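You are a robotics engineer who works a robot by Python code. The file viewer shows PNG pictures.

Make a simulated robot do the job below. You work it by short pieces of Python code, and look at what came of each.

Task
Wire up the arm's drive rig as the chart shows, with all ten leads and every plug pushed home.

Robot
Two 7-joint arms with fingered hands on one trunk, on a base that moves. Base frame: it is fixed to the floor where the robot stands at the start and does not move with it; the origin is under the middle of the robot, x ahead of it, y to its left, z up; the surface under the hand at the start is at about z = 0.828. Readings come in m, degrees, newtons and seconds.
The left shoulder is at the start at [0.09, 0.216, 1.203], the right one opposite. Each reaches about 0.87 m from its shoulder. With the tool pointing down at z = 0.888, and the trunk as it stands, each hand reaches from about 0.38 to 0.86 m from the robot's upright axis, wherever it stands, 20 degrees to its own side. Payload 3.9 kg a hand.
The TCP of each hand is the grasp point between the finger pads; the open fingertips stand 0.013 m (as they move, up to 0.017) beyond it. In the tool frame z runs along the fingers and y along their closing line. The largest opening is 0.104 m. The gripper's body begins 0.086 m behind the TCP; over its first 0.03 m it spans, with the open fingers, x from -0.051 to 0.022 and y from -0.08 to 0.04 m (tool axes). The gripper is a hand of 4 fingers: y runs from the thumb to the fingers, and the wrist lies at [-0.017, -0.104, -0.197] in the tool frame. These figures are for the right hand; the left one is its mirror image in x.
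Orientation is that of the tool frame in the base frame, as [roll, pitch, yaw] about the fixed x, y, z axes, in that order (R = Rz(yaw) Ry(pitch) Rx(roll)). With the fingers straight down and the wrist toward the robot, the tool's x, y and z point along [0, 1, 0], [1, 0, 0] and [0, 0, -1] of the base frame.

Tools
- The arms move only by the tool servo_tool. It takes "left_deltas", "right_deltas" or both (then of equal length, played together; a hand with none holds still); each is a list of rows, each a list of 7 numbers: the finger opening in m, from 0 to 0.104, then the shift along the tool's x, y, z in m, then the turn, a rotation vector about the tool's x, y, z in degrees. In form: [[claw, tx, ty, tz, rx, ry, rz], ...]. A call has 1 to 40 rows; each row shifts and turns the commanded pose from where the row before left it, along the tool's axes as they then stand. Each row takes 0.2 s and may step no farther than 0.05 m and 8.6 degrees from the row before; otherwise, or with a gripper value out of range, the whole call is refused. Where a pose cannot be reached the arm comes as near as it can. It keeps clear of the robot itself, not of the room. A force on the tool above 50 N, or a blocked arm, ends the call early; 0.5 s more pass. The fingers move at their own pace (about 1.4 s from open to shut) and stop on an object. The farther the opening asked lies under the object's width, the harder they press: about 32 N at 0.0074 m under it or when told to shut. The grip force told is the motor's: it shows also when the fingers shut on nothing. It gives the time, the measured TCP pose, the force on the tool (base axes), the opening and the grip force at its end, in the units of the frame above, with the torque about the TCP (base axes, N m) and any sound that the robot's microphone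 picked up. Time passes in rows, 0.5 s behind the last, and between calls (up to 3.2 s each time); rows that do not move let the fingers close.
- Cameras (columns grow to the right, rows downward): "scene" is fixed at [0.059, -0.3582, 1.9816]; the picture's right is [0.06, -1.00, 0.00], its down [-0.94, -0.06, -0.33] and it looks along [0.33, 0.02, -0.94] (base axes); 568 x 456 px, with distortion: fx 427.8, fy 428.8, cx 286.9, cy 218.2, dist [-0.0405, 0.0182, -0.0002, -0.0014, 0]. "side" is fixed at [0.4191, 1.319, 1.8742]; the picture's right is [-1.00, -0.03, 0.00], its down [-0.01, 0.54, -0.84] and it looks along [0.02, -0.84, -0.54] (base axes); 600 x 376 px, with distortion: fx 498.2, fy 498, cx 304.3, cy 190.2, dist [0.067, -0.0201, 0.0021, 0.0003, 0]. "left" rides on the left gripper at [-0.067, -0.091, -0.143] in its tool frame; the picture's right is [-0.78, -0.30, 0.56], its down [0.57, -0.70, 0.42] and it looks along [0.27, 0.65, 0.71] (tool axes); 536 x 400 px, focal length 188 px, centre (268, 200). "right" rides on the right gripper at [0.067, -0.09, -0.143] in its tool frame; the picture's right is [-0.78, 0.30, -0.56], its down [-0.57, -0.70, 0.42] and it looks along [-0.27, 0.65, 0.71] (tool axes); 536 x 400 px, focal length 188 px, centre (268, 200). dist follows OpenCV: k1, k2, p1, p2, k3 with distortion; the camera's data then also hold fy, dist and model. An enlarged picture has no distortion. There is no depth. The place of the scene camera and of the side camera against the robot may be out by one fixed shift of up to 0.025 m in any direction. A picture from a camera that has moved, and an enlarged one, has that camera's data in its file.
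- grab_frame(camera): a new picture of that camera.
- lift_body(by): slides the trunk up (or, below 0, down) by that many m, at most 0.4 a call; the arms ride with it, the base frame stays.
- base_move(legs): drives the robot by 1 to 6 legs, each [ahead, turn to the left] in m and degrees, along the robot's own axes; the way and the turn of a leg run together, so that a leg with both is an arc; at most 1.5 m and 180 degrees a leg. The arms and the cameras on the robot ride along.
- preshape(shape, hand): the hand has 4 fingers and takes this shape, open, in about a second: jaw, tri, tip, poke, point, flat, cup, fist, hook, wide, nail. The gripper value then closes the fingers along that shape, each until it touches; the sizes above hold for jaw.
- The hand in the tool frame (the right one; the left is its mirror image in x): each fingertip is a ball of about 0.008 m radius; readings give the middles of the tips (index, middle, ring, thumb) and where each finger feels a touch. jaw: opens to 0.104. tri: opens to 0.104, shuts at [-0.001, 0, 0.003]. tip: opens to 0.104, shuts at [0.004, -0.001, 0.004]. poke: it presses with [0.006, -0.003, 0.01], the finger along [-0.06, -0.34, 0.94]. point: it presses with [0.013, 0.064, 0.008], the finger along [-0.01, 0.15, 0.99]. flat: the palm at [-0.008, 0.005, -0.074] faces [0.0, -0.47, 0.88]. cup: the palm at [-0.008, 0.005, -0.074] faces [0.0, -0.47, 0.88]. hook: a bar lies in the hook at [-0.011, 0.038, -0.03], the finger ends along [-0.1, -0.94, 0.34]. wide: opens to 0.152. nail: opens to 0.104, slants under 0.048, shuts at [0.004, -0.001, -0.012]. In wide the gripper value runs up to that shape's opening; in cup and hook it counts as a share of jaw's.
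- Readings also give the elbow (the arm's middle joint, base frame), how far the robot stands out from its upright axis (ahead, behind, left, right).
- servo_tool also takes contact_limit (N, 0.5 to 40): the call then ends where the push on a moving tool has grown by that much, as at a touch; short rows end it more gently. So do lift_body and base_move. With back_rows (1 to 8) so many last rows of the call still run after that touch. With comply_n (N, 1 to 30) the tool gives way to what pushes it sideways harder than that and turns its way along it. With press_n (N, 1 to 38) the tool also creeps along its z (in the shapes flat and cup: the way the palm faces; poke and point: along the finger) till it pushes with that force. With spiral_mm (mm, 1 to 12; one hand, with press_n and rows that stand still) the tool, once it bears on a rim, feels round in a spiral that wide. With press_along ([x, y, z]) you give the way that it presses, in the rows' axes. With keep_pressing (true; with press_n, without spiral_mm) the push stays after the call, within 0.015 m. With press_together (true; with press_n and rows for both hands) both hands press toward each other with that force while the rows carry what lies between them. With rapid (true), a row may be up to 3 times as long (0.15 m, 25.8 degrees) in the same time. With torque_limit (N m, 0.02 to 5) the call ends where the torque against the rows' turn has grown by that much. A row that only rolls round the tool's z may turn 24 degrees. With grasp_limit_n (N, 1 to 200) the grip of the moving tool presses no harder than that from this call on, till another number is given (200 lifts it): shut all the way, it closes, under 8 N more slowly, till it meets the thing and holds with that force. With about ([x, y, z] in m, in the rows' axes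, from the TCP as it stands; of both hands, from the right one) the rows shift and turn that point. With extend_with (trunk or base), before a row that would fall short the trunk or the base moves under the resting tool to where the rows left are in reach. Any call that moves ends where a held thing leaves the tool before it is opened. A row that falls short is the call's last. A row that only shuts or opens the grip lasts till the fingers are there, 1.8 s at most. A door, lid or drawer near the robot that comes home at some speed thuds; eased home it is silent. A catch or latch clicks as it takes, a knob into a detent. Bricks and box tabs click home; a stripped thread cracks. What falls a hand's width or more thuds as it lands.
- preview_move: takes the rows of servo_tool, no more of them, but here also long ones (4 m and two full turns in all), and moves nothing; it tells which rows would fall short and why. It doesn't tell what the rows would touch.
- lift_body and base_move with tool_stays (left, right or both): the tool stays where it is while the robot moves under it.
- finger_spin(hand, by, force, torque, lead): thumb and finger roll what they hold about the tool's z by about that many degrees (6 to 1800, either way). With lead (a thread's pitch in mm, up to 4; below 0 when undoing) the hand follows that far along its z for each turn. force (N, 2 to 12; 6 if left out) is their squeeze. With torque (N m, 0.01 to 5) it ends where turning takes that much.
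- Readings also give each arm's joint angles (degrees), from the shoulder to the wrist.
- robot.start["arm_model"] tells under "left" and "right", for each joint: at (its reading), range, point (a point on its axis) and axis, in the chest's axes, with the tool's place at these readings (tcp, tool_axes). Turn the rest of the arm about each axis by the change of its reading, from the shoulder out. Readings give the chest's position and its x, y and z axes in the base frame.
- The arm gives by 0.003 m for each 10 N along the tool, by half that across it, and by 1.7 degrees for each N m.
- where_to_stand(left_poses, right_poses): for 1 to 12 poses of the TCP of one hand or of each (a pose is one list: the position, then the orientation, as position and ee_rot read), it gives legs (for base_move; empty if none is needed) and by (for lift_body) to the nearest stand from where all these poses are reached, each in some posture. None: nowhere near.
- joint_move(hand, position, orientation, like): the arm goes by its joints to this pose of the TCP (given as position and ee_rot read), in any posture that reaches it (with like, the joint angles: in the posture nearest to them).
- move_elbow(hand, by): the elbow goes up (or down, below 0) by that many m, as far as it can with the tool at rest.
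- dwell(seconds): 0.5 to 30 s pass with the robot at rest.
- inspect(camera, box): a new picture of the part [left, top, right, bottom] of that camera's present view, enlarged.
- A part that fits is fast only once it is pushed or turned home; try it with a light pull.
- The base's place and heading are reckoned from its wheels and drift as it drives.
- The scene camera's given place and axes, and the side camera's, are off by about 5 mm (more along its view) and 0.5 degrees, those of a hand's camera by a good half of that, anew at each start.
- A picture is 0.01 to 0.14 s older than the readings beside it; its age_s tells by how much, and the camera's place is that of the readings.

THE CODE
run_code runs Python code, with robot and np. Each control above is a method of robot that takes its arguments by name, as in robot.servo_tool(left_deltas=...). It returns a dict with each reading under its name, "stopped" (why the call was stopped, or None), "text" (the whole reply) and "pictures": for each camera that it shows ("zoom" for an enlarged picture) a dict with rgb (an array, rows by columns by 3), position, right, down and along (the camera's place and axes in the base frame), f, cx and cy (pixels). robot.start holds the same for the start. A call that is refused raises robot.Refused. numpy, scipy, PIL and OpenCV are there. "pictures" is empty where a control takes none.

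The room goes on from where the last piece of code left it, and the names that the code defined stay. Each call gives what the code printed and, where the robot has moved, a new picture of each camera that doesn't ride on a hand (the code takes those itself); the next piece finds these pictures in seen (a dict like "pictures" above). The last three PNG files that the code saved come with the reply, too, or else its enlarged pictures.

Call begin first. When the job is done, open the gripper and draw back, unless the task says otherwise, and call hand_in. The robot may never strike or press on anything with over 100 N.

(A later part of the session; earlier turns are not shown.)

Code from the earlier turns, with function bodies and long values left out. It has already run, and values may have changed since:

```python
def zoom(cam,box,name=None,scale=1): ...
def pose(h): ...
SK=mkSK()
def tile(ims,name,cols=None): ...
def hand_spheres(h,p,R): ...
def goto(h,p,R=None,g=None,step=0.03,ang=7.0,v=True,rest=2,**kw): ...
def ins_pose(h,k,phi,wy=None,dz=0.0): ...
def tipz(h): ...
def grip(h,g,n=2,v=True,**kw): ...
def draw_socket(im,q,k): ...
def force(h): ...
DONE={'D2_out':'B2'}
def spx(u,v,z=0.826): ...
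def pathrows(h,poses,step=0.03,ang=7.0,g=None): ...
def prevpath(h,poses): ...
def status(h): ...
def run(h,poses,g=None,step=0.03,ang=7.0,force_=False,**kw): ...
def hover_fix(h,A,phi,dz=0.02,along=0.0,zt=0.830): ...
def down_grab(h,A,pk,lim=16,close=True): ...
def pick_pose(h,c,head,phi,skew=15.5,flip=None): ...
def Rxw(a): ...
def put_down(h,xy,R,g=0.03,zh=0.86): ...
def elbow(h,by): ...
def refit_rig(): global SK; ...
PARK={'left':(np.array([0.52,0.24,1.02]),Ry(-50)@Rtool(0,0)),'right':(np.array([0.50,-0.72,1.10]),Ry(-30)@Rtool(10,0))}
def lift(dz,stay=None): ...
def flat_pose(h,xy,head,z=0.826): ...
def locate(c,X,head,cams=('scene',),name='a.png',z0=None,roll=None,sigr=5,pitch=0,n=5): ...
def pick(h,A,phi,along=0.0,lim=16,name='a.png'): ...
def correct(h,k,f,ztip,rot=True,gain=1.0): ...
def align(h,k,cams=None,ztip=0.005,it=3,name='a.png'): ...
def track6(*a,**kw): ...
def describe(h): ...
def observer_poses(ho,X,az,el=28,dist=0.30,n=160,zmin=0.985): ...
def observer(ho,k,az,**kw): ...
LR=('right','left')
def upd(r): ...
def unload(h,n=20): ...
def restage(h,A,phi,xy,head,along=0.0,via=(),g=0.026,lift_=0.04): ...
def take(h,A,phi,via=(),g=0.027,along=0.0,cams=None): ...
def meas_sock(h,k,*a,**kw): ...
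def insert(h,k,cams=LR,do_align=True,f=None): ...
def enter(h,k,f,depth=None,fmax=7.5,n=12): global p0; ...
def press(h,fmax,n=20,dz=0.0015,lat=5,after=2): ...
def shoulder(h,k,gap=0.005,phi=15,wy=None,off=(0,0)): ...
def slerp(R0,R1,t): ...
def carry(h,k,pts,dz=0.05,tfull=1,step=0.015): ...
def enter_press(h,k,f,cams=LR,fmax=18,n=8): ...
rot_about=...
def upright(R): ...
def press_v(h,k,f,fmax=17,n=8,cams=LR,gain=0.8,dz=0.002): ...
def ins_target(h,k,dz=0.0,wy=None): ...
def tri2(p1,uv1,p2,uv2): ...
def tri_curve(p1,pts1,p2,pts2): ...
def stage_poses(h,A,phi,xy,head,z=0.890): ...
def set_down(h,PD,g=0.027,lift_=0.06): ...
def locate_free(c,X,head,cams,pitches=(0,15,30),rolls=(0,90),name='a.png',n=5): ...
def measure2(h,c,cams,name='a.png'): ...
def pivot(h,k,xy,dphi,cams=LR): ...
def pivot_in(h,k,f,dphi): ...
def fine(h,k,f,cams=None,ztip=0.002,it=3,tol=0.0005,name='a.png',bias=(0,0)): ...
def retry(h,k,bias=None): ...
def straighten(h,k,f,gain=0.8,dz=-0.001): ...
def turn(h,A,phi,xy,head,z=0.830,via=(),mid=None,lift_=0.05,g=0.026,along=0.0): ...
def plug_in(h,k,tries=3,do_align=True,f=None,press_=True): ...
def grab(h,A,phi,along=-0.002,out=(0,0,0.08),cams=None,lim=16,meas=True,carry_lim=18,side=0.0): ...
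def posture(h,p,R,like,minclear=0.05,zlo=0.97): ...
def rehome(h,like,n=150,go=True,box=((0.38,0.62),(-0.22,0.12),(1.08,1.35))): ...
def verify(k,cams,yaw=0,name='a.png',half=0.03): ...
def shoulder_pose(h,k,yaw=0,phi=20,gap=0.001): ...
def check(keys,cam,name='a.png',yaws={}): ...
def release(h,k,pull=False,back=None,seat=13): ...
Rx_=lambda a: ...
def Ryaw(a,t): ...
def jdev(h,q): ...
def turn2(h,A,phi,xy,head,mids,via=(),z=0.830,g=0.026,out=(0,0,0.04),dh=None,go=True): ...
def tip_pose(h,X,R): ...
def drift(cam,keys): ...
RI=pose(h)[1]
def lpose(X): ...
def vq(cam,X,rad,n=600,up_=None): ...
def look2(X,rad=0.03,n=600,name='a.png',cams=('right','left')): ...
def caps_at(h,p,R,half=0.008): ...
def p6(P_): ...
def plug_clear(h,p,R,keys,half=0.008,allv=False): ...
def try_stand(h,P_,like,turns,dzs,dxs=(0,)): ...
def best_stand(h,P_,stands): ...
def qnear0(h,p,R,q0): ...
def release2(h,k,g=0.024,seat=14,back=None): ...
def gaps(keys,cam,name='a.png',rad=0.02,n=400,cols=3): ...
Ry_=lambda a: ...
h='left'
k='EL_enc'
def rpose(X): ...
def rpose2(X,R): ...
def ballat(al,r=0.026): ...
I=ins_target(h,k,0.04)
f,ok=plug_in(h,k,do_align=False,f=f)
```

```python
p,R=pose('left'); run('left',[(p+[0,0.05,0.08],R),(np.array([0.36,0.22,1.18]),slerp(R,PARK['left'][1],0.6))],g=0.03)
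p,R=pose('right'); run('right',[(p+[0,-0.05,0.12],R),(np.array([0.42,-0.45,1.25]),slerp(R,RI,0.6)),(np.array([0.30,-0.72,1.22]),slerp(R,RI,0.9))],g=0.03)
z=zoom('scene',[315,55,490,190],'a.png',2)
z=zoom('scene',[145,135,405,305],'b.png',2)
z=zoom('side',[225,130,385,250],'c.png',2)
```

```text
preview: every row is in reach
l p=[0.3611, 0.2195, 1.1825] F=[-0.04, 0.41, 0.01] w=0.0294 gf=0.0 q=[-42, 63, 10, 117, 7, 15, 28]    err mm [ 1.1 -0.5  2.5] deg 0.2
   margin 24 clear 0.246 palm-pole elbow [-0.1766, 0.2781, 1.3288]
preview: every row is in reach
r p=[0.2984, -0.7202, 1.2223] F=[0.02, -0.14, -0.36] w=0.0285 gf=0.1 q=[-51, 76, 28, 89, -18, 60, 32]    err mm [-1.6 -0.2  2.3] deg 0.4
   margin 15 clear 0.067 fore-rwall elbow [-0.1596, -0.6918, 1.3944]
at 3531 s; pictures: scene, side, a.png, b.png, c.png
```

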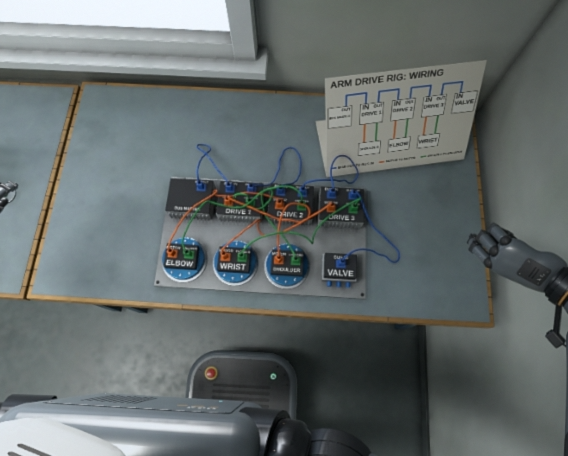

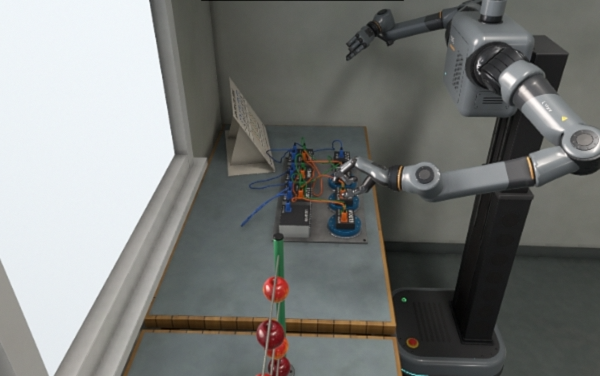

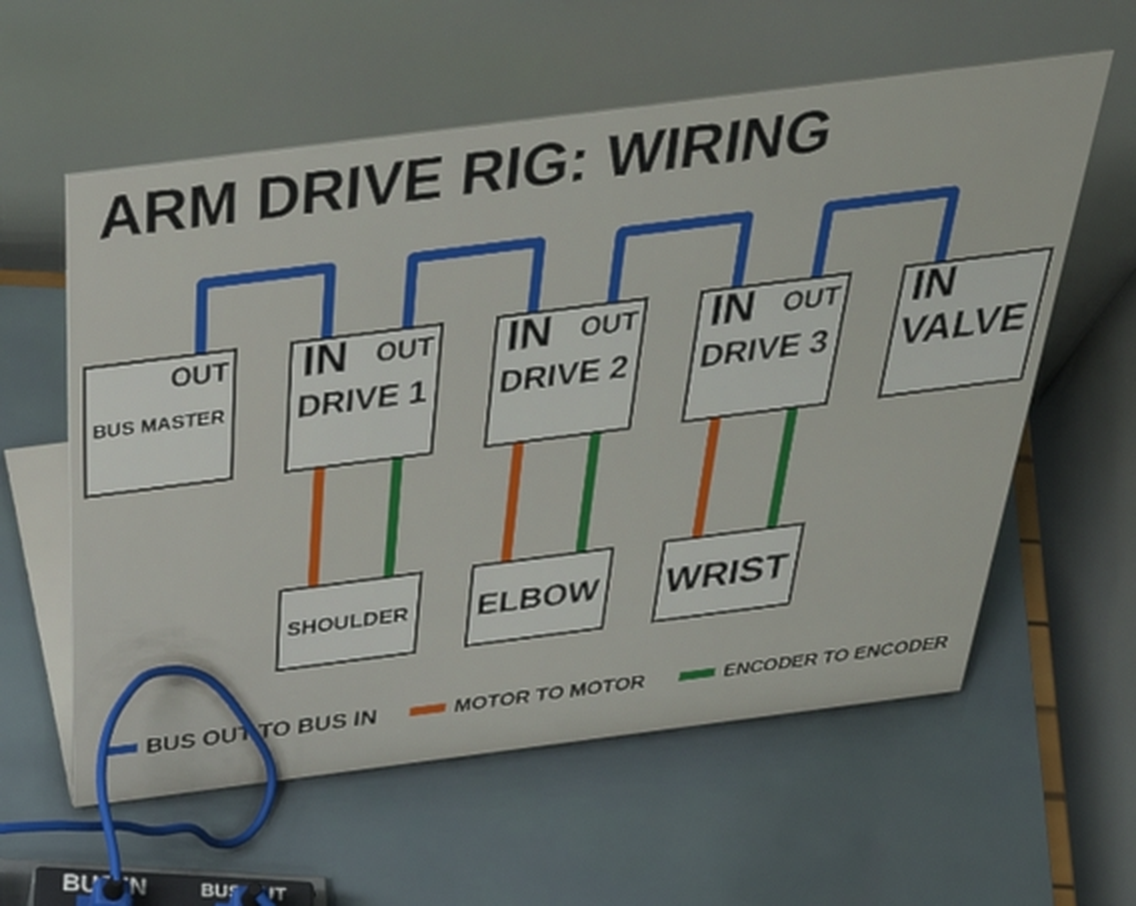

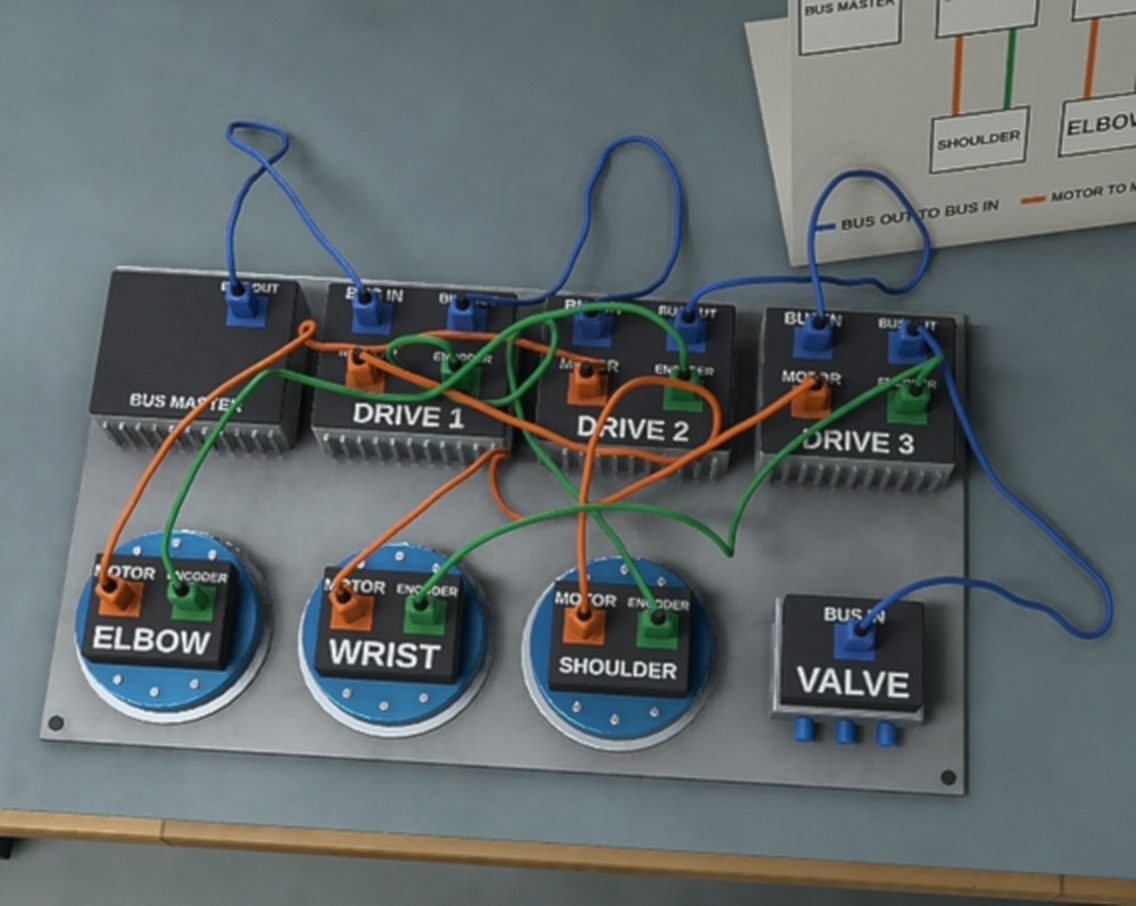

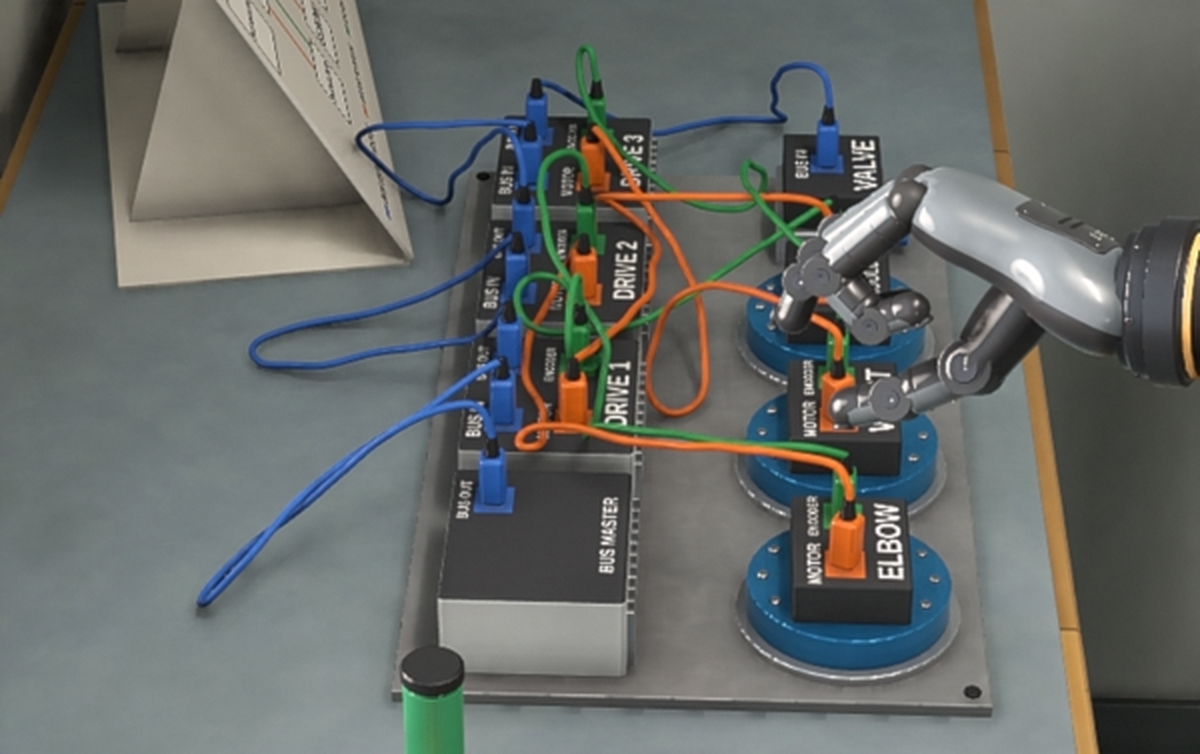

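```python
def survey(ho,X,az,el,dist=0.28):
    o=observer_poses(ho,np.array(X),az,el=el,dist=dist,zmin=1.03)
    if not o: print('no pose'); return False
    for _,po,Ro,qo in o[:3]:
        p,R=pose(ho); mid=(p+po)/2; mid[2]=max(p[2],po[2]+0.06,1.13)
        if prevpath(ho,[(mid,slerp(R,Ro,0.6)),(po,Ro)]): return run(ho,[(mid,slerp(R,Ro,0.6)),(po,Ro)],step=0.04)
    return False
p,R=pose('right'); run('right',[(np.array([0.40,-0.55,1.2]),R)])
if survey('right',[0.44,-0.48,0.885],-135,36):
    ks=['V_in','D3_enc','D3_mot','D3_out','D3_in','D2_enc','D2_out','SH_enc','SH_mot']
    gaps(ks,'right','a.png',rad=0.022,n=380); G1=check(ks,'right',None if False else 'b.png',yaws={'SH_mot':-30})
```

```text
preview: every row is in reach
r p=[0.3997, -0.5493, 1.1987] F=[0.31, 0.29, -0.26] w=0.0285 gf=0.0 q=[-26, 84, 1, 107, -17, 29, 37]    err mm [-0.3  0.7 -1.3] deg 0.0
   margin 36 clear 0.180 upper-rwall elbow [-0.0869, -0.7062, 1.3877]
no pose
at 3533 s; pictures: scene, side
```

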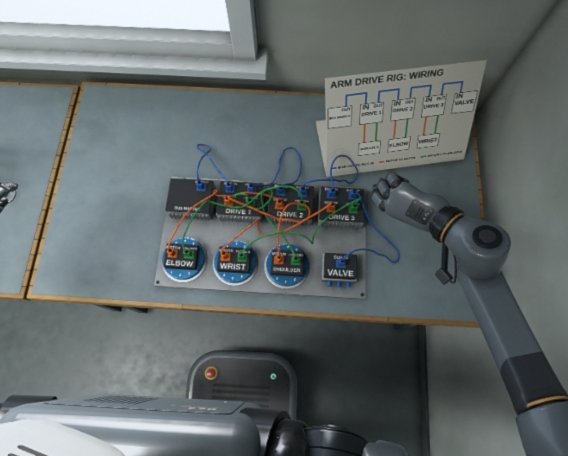

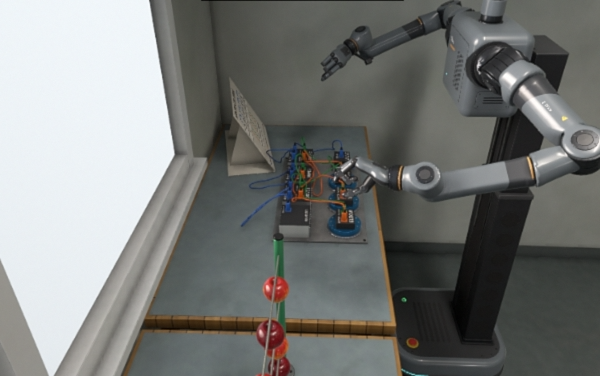

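```python
for az,el,d in ((-160,36,0.32),(-175,38,0.32),(-150,42,0.32)):
    if survey('right',[0.42,-0.46,0.885],az,el,d): break
ks=['V_in','D3_enc','D3_mot','D3_out','D3_in','D2_enc','D2_out','SH_enc','SH_mot']
G1=check(ks,'right','b.png',yaws={'SH_mot':-30})
```

```text
preview: every row is in reach
preview: every row is in reach
r p=[0.3426, -0.4634, 1.0645] F=[0.37, 0.26, -0.54] w=0.0285 gf=0.0 q=[-24, 58, -15, 106, -22, 29, 21]    err mm [-2.7  1.7 -1.3] deg 0.4
   margin 37 clear 0.189 cam-motors elbow [-0.1304, -0.6572, 1.2655]
V_in ['right'] offset mm [-0.1 -0.3  0.8] tilt [-0.1  1.2] score 49
D3_enc ['right'] offset mm [-0.3 -0.5  0.4] tilt [1.8 1.4] score 69
D3_mot ['right'] offset mm [-0.3  0.3  0.6] tilt [-1.2 -0.3] score 59
D3_out ['right'] offset mm [0.3 0.8 1.7] tilt [-3.  -1.3] score 41
D3_in ['right'] offset mm [-0.2 -0.3  0.4] tilt [4.6 2.5] score 56
D2_enc ['right'] offset mm [ 0.1 -0.1  1.1] tilt [-1.1 -0.5] score 59
D2_out ['right'] offset mm [-0.3  0.1  0.5] tilt [2.5 1.9] score 66
SH_enc ['right'] offset mm [-0.4 -0.   0.6] tilt [-0.7  0.4] score 71
SH_mot ['right'] offset mm [-0.3 -0.3  0.3] tilt [-0.4  0.8] score 63
at 3536 s; pictures: scene, side, b.png
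```

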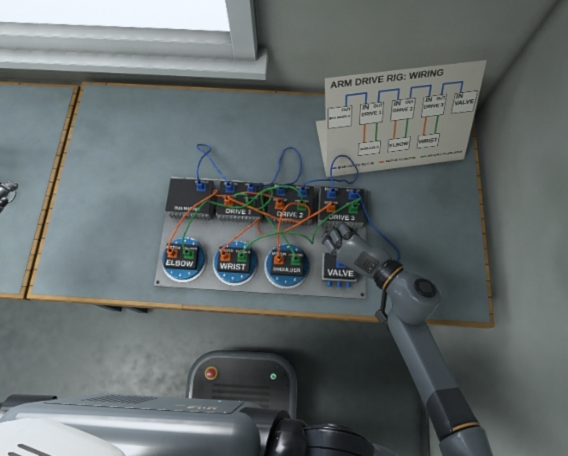

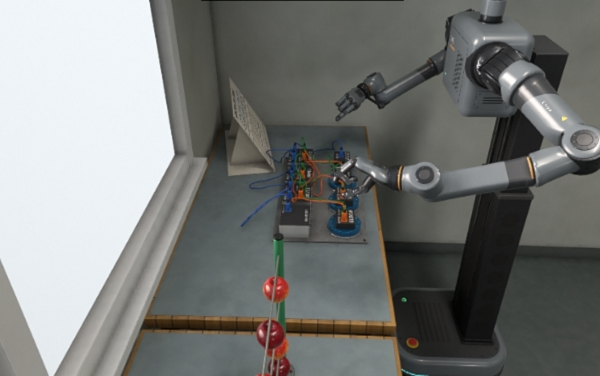

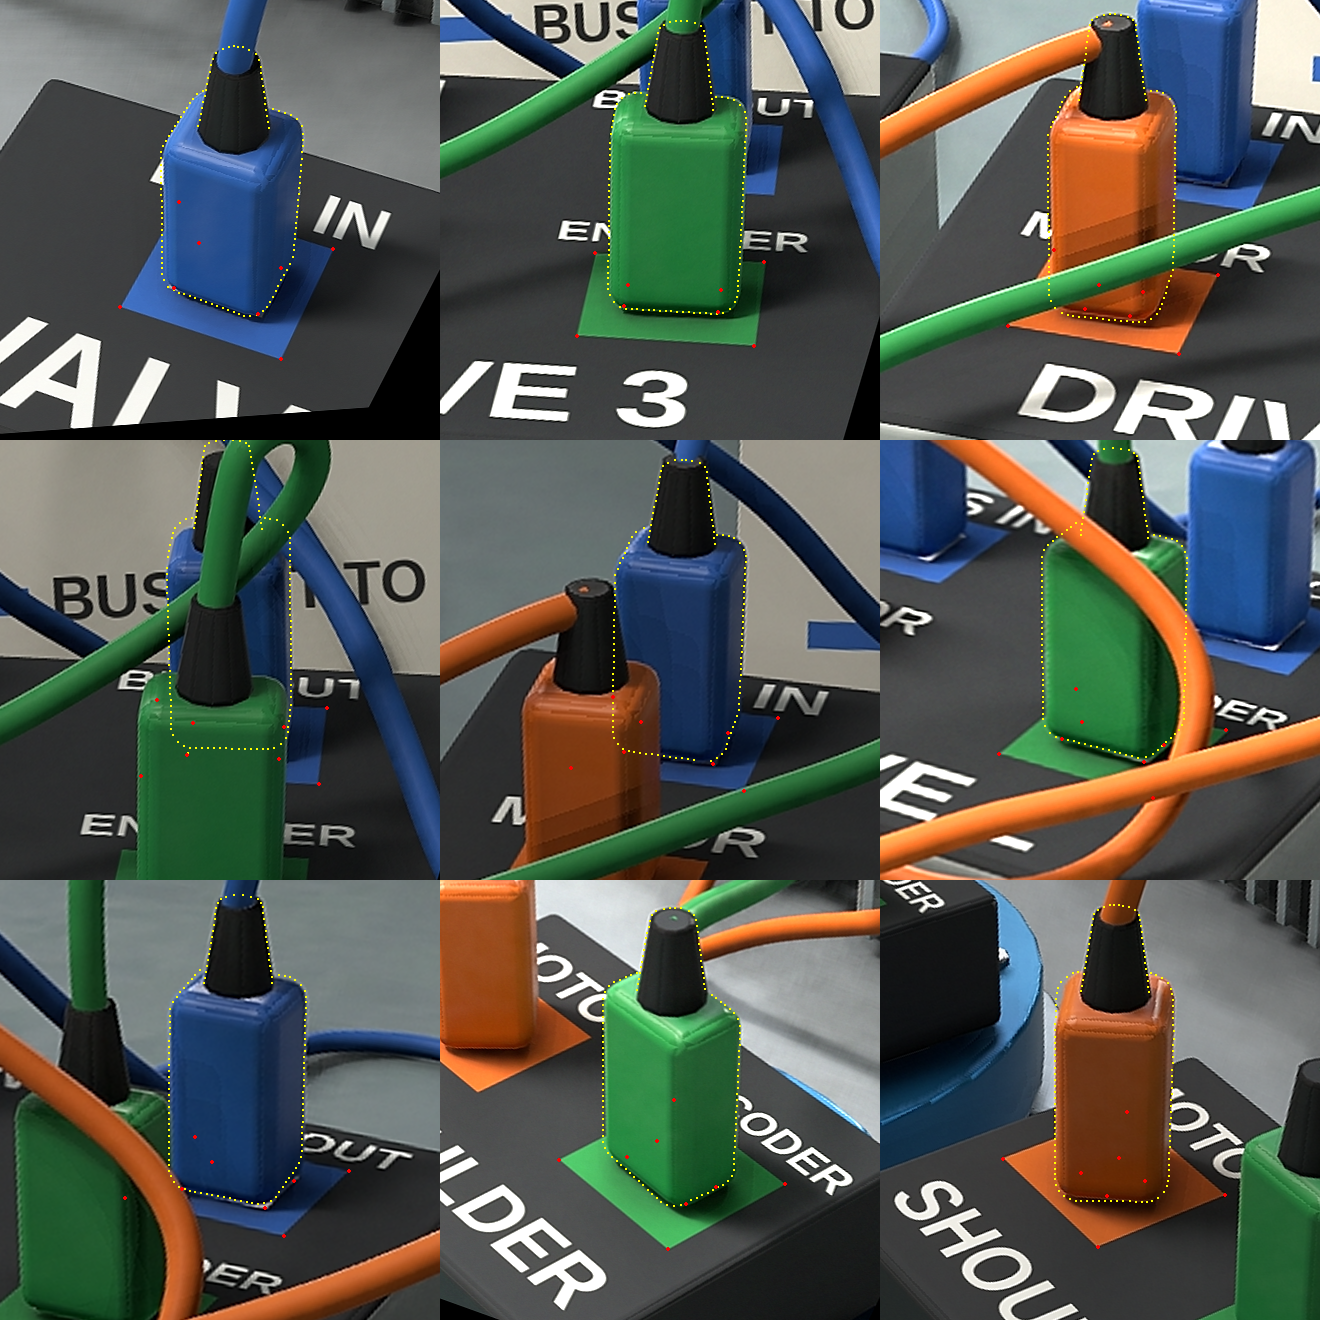

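```python
survey('right',[0.45,-0.33,0.885],-175,36,0.32)
ks=['D3_out','D2_enc','D2_mot','D2_in','D1_out','D1_enc','WR_enc','WR_mot','D1_in']
G2=check(ks,'right','a.png',yaws={'WR_mot':40})
p,R=pose('right'); run('right',[(p+[0,-0.05,0.1],R),(np.array([0.38,-0.58,1.2]),slerp(R,RI,0.8))])
for az,el,d in ((140,34,0.30),(150,38,0.32)):
    if survey('left',[0.45,-0.13,0.885],az,el,d): break
ks=['M_out','D1_in','D1_mot','D1_out','EL_mot','EL_enc']
G3=check(ks,'left','b.png',yaws={'EL_mot':-25})
```

```text
preview: every row is in reach
preview: every row is in reach
r p=[0.3779, -0.3534, 1.0598] F=[0.18, 0.33, -0.1] w=0.0286 gf=0.1 q=[-24, 20, -21, 112, -23, 4, 21]    err mm [-2.   0.  -1.6] deg 0.3
   margin 32 clear 0.181 cam-motors elbow [-0.1571, -0.5006, 1.1582]
D3_out ['right'] offset mm [-0.3  0.3  0.2] tilt [-0.4 -1.5] score 59
D2_enc ['right'] offset mm [-0.1  0.5  0.8] tilt [ 1.4 -0.5] score 47
D2_mot ['right'] offset mm [-0.1  0.4  0.9] tilt [-2.3  0.4] score 32
D2_in ['right'] offset mm [-0.7  0.5 -0.2] tilt [-1.1  0.7] score 46
D1_out ['right'] offset mm [-0.6  0.1 -0.1] tilt [-0.6  0.5] score 55
D1_enc ['right'] offset mm [0.3 0.9 2. ] tilt [7.2 0.6] score 52
WR_enc [] offset mm [0. 0. 1.] tilt [0. 0.] score 0
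WR_enc fail IndexError('list index out of range')
WR_mot [] offset mm [0. 0. 1.] tilt [0. 0.] score 0
WR_mot fail IndexError('list index out of range')
D1_in ['right'] offset mm [-0.4  0.6  0.7] tilt [3.2 1.7] score 58
preview: every row is in reach
r p=[0.3807, -0.5794, 1.2017] F=[-0.13, -0.25, 0.3] w=0.0286 gf=0.1 q=[-39, 80, 11, 110, -8, 26, 34]    err mm [0.7 0.6 1.7] deg 0.1
   margin 27 clear 0.188 upper-rwall elbow [-0.1224, -0.6991, 1.3909]
preview: every row is in reach
preview: every row is in reach
l p=[0.434, -0.018, 1.0649] F=[0.38, -0.25, -0.65] w=0.0295 gf=0.1 q=[-7, 40, -27, 102, 0, 16, 11]    err mm [1.3 0.5 3.5] deg 0.2
   margin 42 clear 0.161 cam-motors elbow [-0.0652, 0.2077, 1.1875]
M_out ['left'] offset mm [-0.3  0.2  0.4] tilt [ 4.9 -2.5] score 77
D1_in ['left'] offset mm [0.  0.7 0.1] tilt [ 3.7 -3.5] score 67
D1_mot ['left'] offset mm [-0.3  0.4  0.1] tilt [ 2.2 -2.1] score 65
D1_out ['left'] offset mm [ 0.6  1.5 -0.6] tilt [ 2.5 -2.8] score 41
EL_mot [] offset mm [0. 0. 1.] tilt [0. 0.] score 0
EL_mot fail IndexError('list index out of range')
EL_enc [] offset mm [0. 0. 1.] tilt [0. 0.] score 0
EL_enc fail IndexError('list index out of range')
at 3545 s; pictures: scene, side, a.png, b.png
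```

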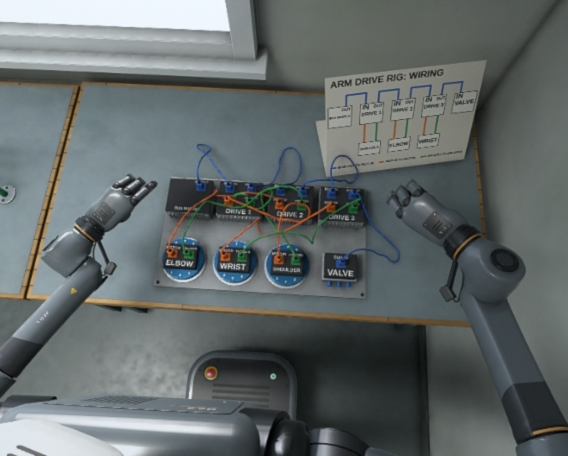

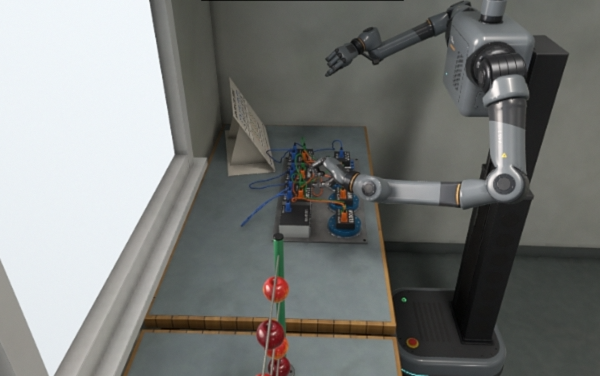

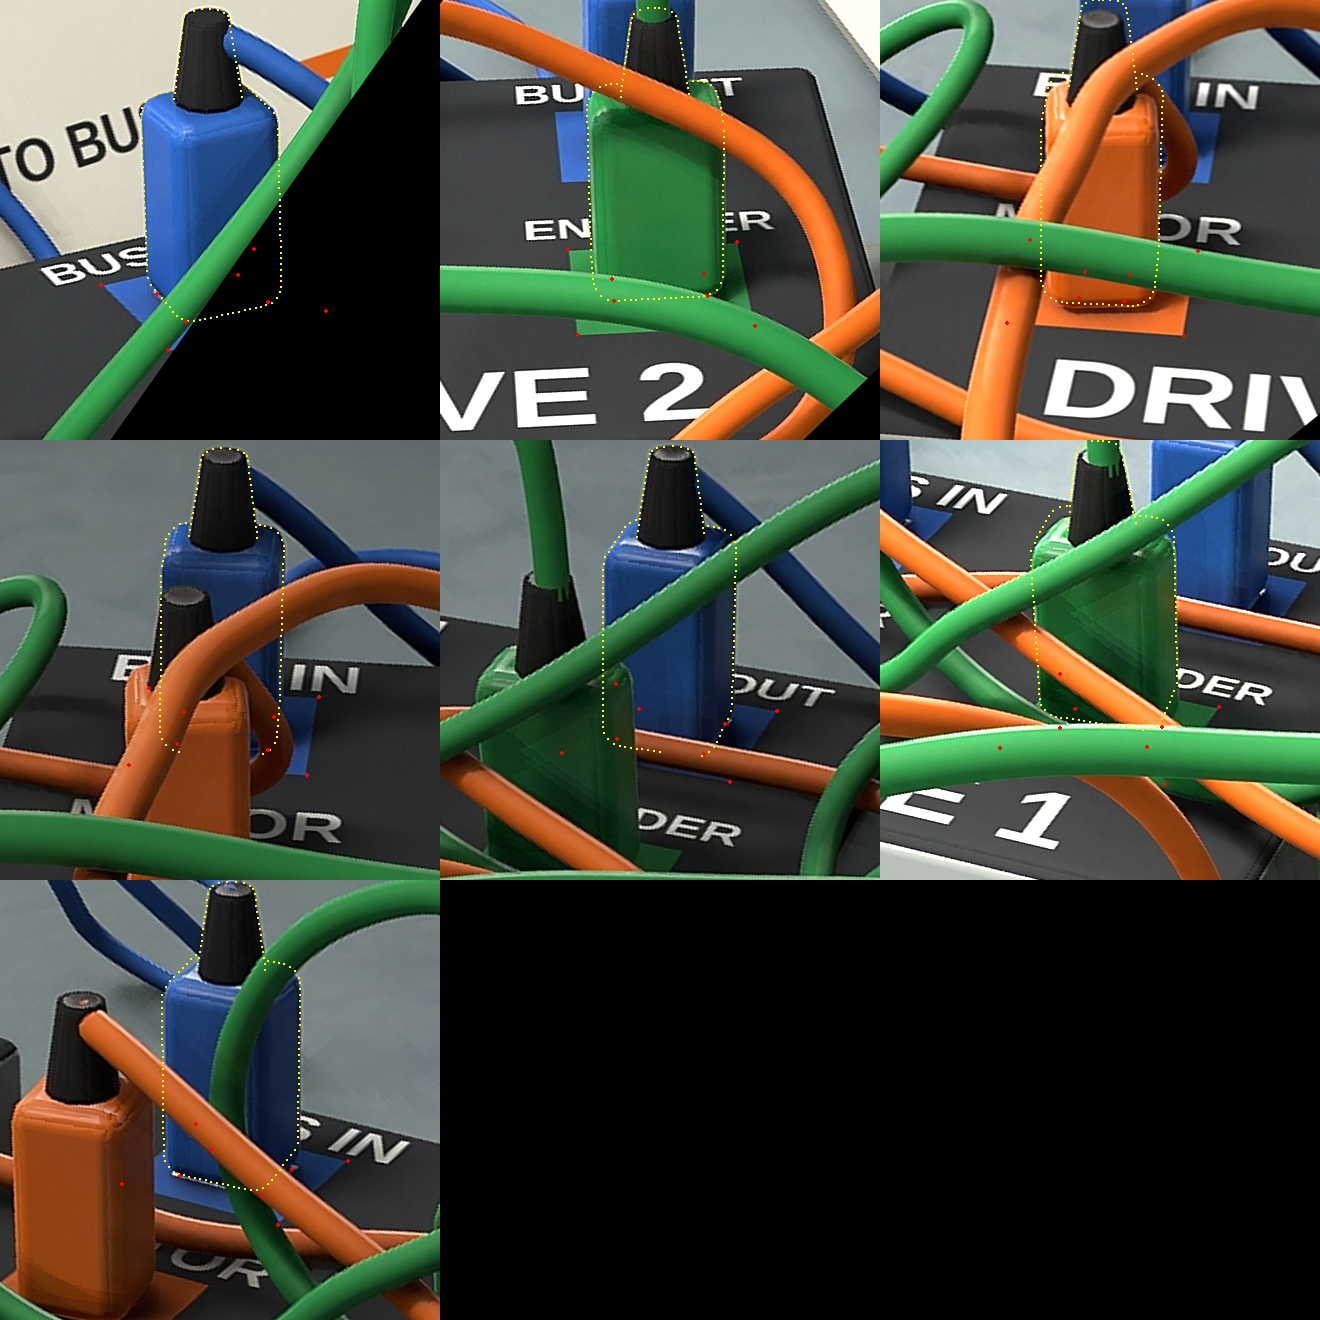

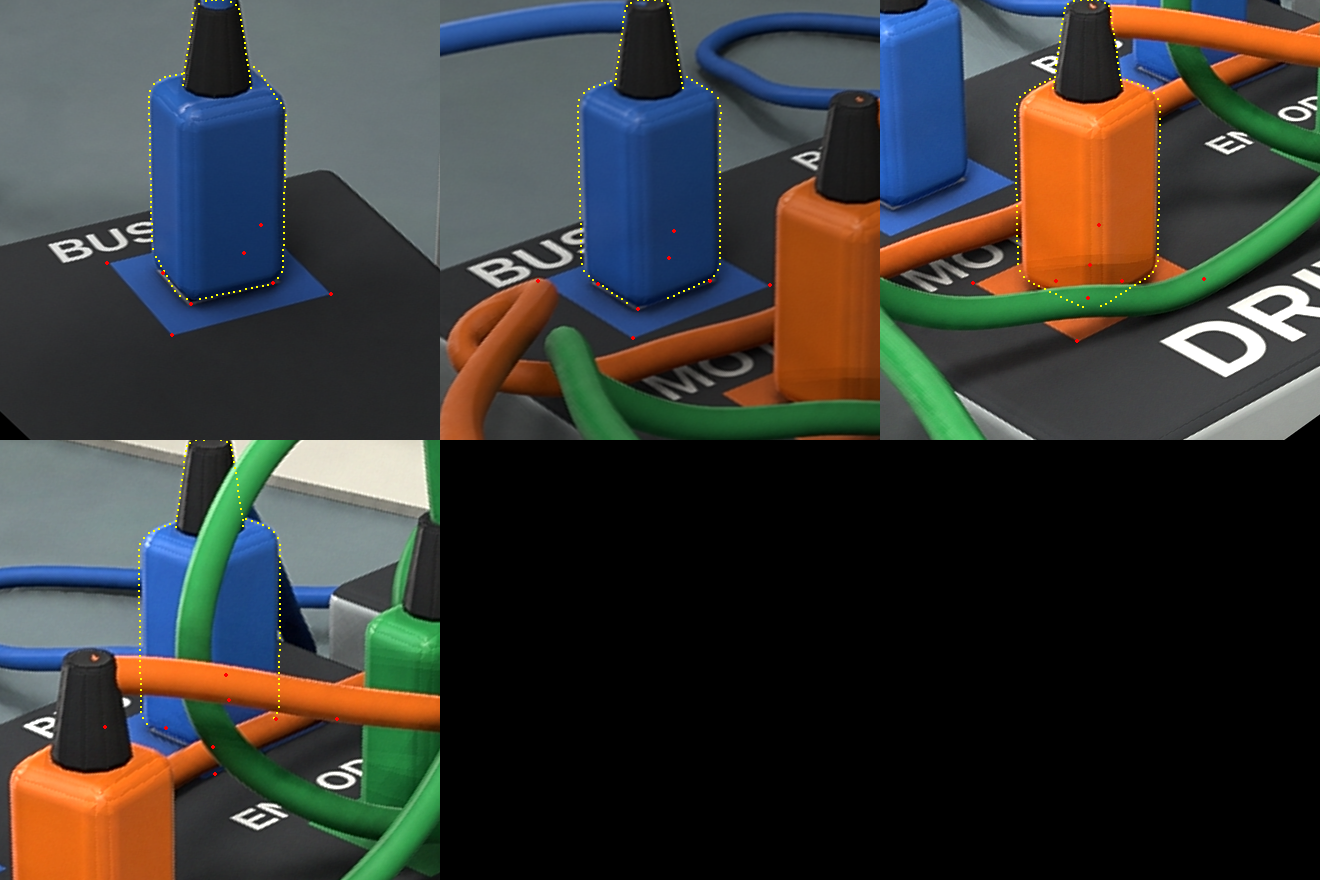

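```python
ims=[vq('left',SK['D1_enc']+[0,0,0.014],0.03,440,np.array([0,0,1.]))['rgb']]
check(['D1_enc'],'left',None or 'c.png')
survey('left',[0.46,-0.24,0.885],172,46,0.28)
ims.append(vq('left',SK['D1_enc']+[0,0,0.014],0.03,440,np.array([0,0,1.]))['rgb']); check(['D1_enc'],'left','c.png')
survey('left',[0.325,-0.14,0.885],160,33,0.28)
G4=check(['EL_mot','EL_enc','WR_mot','WR_enc','D1_enc'],'left','b.png',yaws={'EL_mot':-25,'WR_mot':40})
tile(ims,'a.png',cols=2)
```

```text
D1_enc ['left'] offset mm [-0.5  0.2  0.2] tilt [ 2.2 -1.9] score 53
preview: every row is in reach
preview: every row is in reach
l p=[0.442, -0.2575, 1.0819] F=[0.18, -0.23, -0.32] w=0.0295 gf=0.0 q=[0, 5, -40, 98, -27, -15, 1]    err mm [-0.4 -2.6 -1.1] deg 0.2
   margin 29 clear 0.186 cam-motors elbow [-0.0295, 0.0379, 1.1259]
D1_enc ['left'] offset mm [-0.2  0.2  0.8] tilt [ 1.7 -1.1] score 48
no pose
EL_mot [] offset mm [0. 0. 1.] tilt [0. 0.] score 0
EL_mot fail IndexError('list index out of range')
EL_enc [] offset mm [0. 0. 1.] tilt [0. 0.] score 0
EL_enc fail IndexError('list index out of range')
WR_mot [] offset mm [0. 0. 1.] tilt [0. 0.] score 0
WR_mot fail IndexError('list index out of range')
WR_enc [] offset mm [0. 0. 1.] tilt [0. 0.] score 0
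WR_enc fail IndexError('list index out of range')
D1_enc ['left'] offset mm [0.1 0.2 1.1] tilt [-2.5 -0.1] score 48
at 3548 s; pictures: scene, side, c.png, b.png, a.png
```

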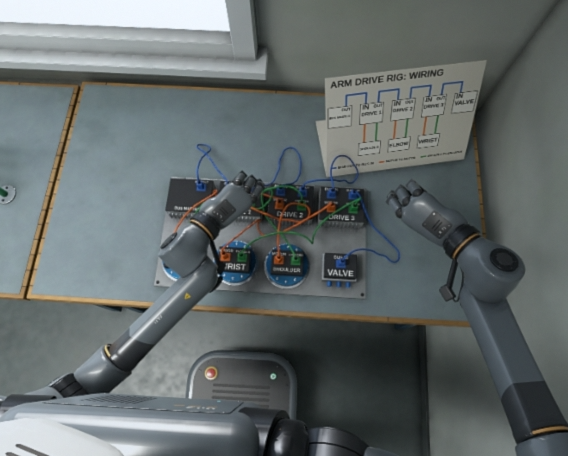

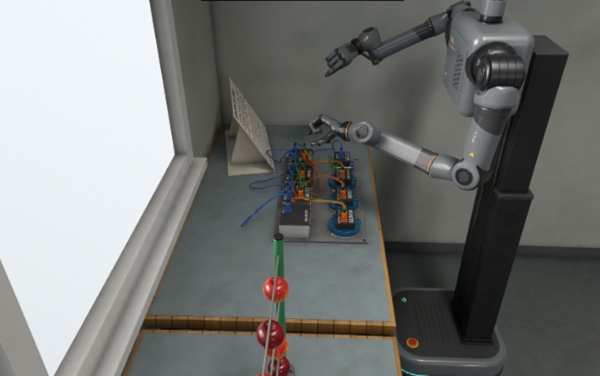

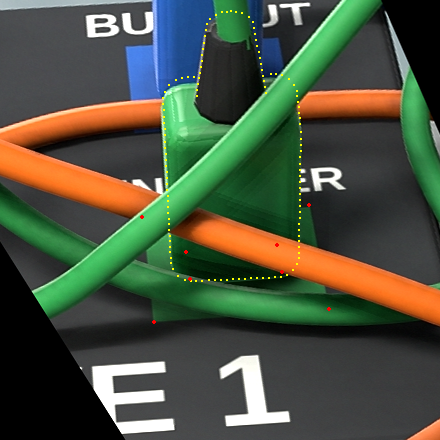

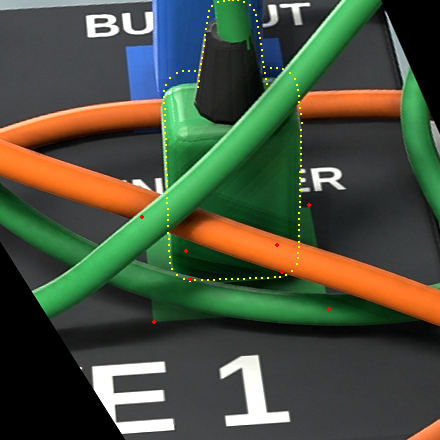

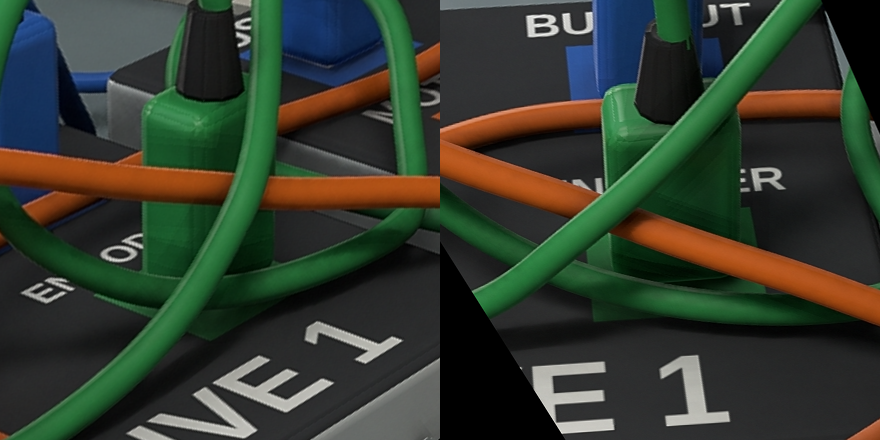

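```python
for az,el,d in ((130,38,0.32),(120,42,0.32),(145,42,0.34)):
    if survey('left',[0.325,-0.16,0.885],az,el,d): break
G4=check(['EL_mot','EL_enc','WR_mot','WR_enc'],'left','b.png',yaws={'EL_mot':-25,'WR_mot':40})
```

```text
preview: every row is in reach
preview: every row is in reach
l p=[0.3404, 0.021, 1.07] F=[-0.27, -0.02, -0.15] w=0.0295 gf=0.2 q=[-30, 37, -22, 125, -25, -12, -2]    err mm [-2.  -2.2 -1.6] deg 0.4
   margin 19 clear 0.205 cam-motors elbow [-0.1749, 0.1916, 1.202]
EL_mot ['left'] offset mm [-1.3 -0.1 -0.1] tilt [-8.6  5.3] score 42
EL_enc ['left'] offset mm [-0.3  0.7  0.3] tilt [ 0.4 -0.2] score 67
WR_mot ['left'] offset mm [0.7 0.9 0.5] tilt [-2.4 -1.8] score 63
WR_enc ['left'] offset mm [-0.2  0.3  0.4] tilt [ 0.6 -0.5] score 74
at 3551 s; pictures: scene, side, b.png
```

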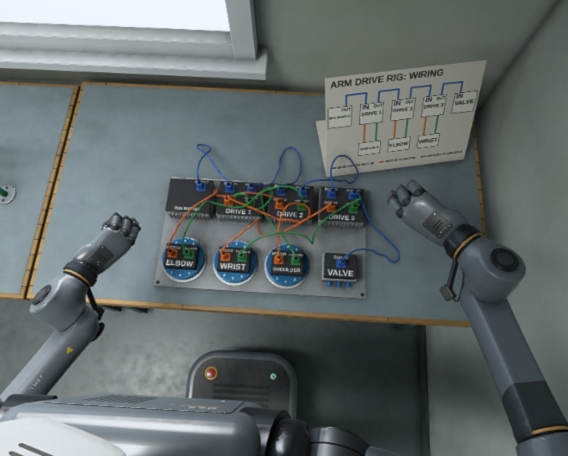

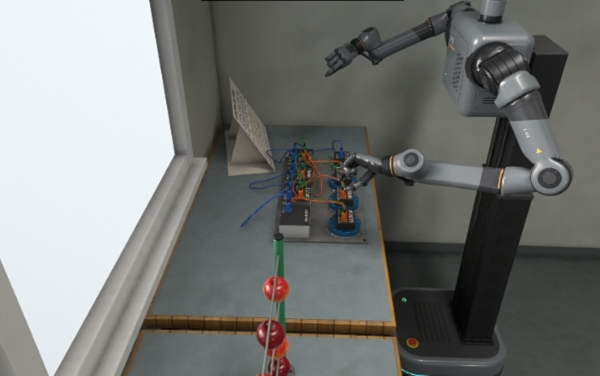

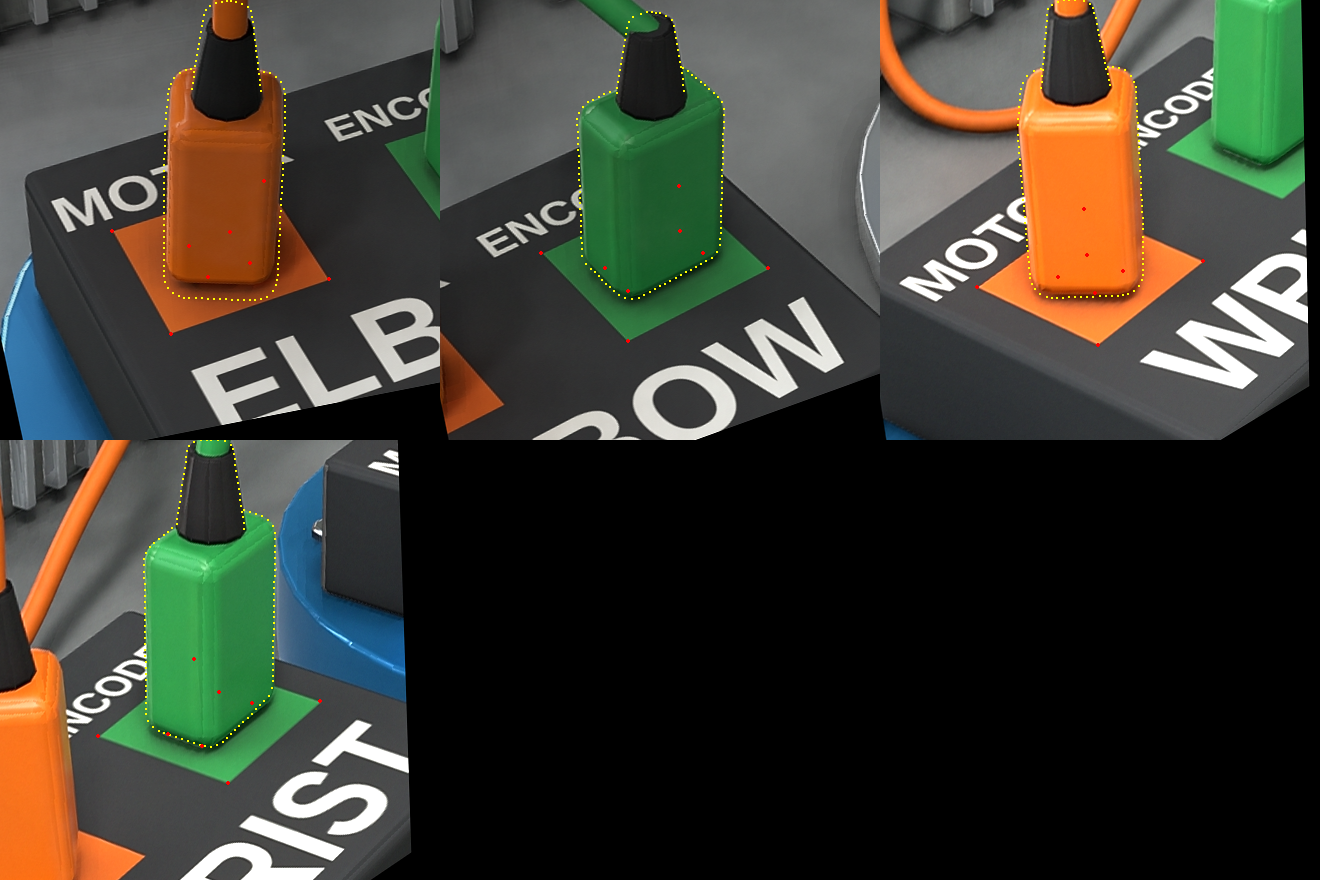

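```python
h='left'; k='WR_mot'
T_=rot_about(ins_pose(h,k,42,dz=0.004),SK[k],-50)
print(plug_clear(h,*T_,['WR_enc','EL_enc','EL_mot'],half=0.012,allv=True),[(np.round(s[0],3),s[2]) for s in hand_spheres(h,*T_)])
d=-T_[1][:,2]+np.array([0,0,0.6]); d/=np.linalg.norm(d)
p,R=pose(h)
ok=run(h,[(T_[0]+d*0.09+[0,0,0.06],T_[1]),(T_[0]+d*0.06,T_[1])],g=0.024,contact_limit=3)
drift('left',['WR_mot','WR_enc'])
look2(SK[k]+[0,0,0.03],0.06,cams=('left','side'))
```

```text
[(0.0157, 'i1', 'WR_enc'), (0.0159, 't3', 'EL_enc boot'), (0.0187, 't3', 'EL_enc')] [(array([ 0.316, -0.068,  1.008]), 'wrist'), (array([ 0.277, -0.017,  0.948]), 'cam'), (array([ 0.299, -0.118,  0.988]), 'palm'), (array([ 0.282, -0.159,  0.981]), 'palm')]
preview: every row is in reach
l p=[0.3053, -0.1672, 0.9581] F=[0.49, -0.14, -0.18] w=0.0247 gf=0.0 q=[38, 55, -86, 91, -22, 32, 11]    err mm [-1.8 -1.3  2. ] deg 0.4
   margin 53 clear 0.104 cam-motors elbow [0.1169, 0.2311, 1.2797]
left WR_mot [-2.7  0.6 -2.2] 0.28
left WR_enc [-2.3  0.5 -2. ] 0.11
at 3563 s; pictures: scene, side, a.png
```

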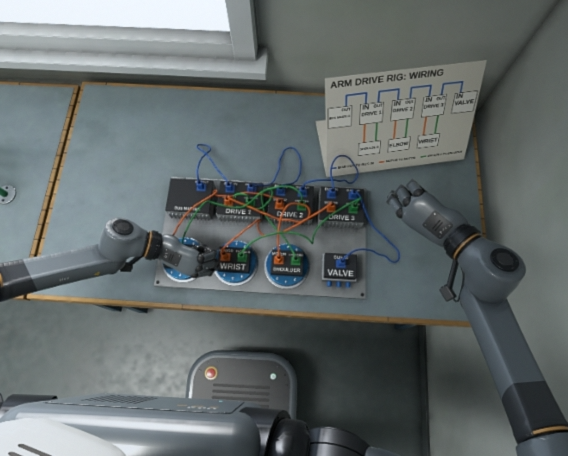

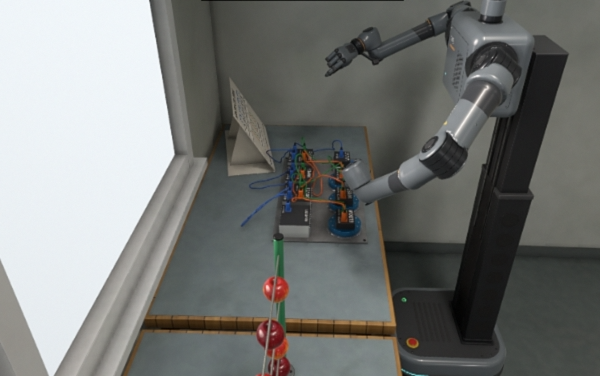

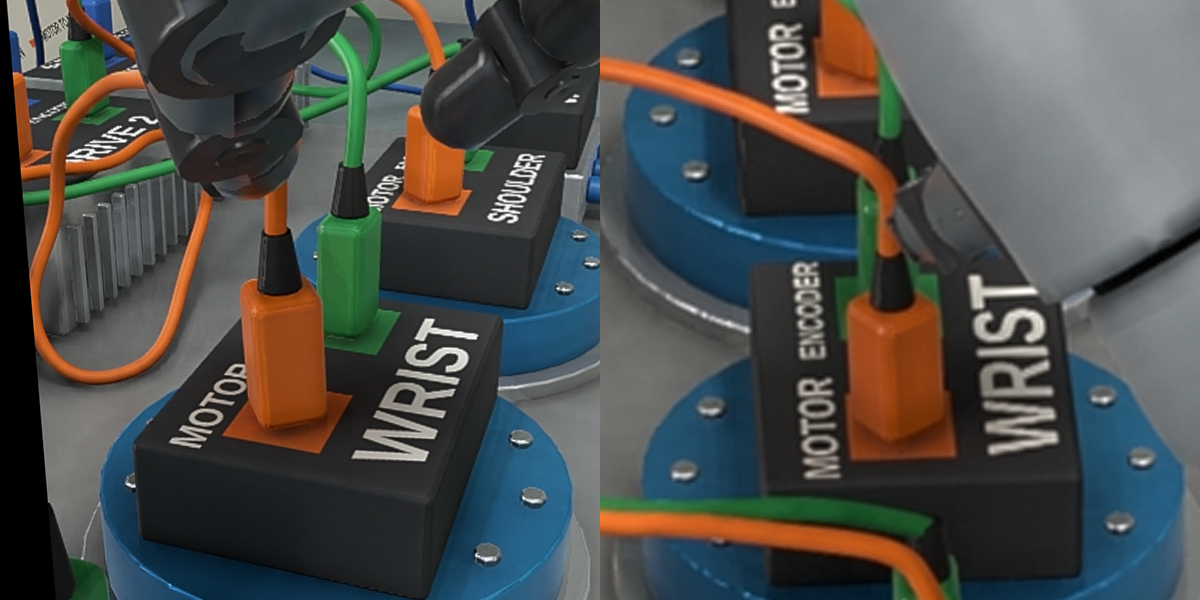

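```python
T2=(T_[0]+[0.003,-0.002,0],T_[1])
r=goto(h,T2[0]+d*0.025,T2[1],step=0.008,contact_limit=2.5)
if not r['stopped']: r=goto(h,*T2,step=0.004,contact_limit=2.5)
im0=vq('left',SK[k]+[0,0,0.012],0.03,500,np.array([0,0,1.]))['rgb']
if not r['stopped']:
    grip(h,0.0,n=2,grasp_limit_n=8,v=False); grip(h,0.0,n=1,grasp_limit_n=15); print(force(h),tipz(h))
    im1=vq('left',SK[k]+[0,0,0.012],0.03,500,np.array([0,0,1.]))['rgb']
    tile([im0,im1],'a.png',cols=2)
else: tile([im0],'a.png')
```

```text
l p=[0.3222, -0.1785, 0.924] F=[0.22, 0.07, 0.13] w=0.0247 gf=0.1 q=[38, 47, -88, 80, -19, 34, 6]    err mm [ 2.5  1.8 -0.8] deg 0.4
l p=[0.3253, -0.1891, 0.9003] F=[0.2, -0.41, 0.34] w=0.0247 gf=0.1 q=[37, 42, -88, 74, -18, 34, 5]    err mm [-1.2 -0.  -2.1] deg 0.3
l p=[0.325, -0.1888, 0.9001] F=[-0.12, 0.55, 0.01] w=0.0093 gf=9.3 q=[37, 42, -88, 75, -18, 34, 5]   [' [[-0.0061, 0.0069, 0.004], -, -, [-0.0009, -0.0082, 0.0019]]']
[-0.12  0.55  0.01] [[ 0.3134 -0.1964  0.8941]
 [ 0.3349 -0.1807  0.8958]]
at 3570 s; pictures: scene, side, a.png
```

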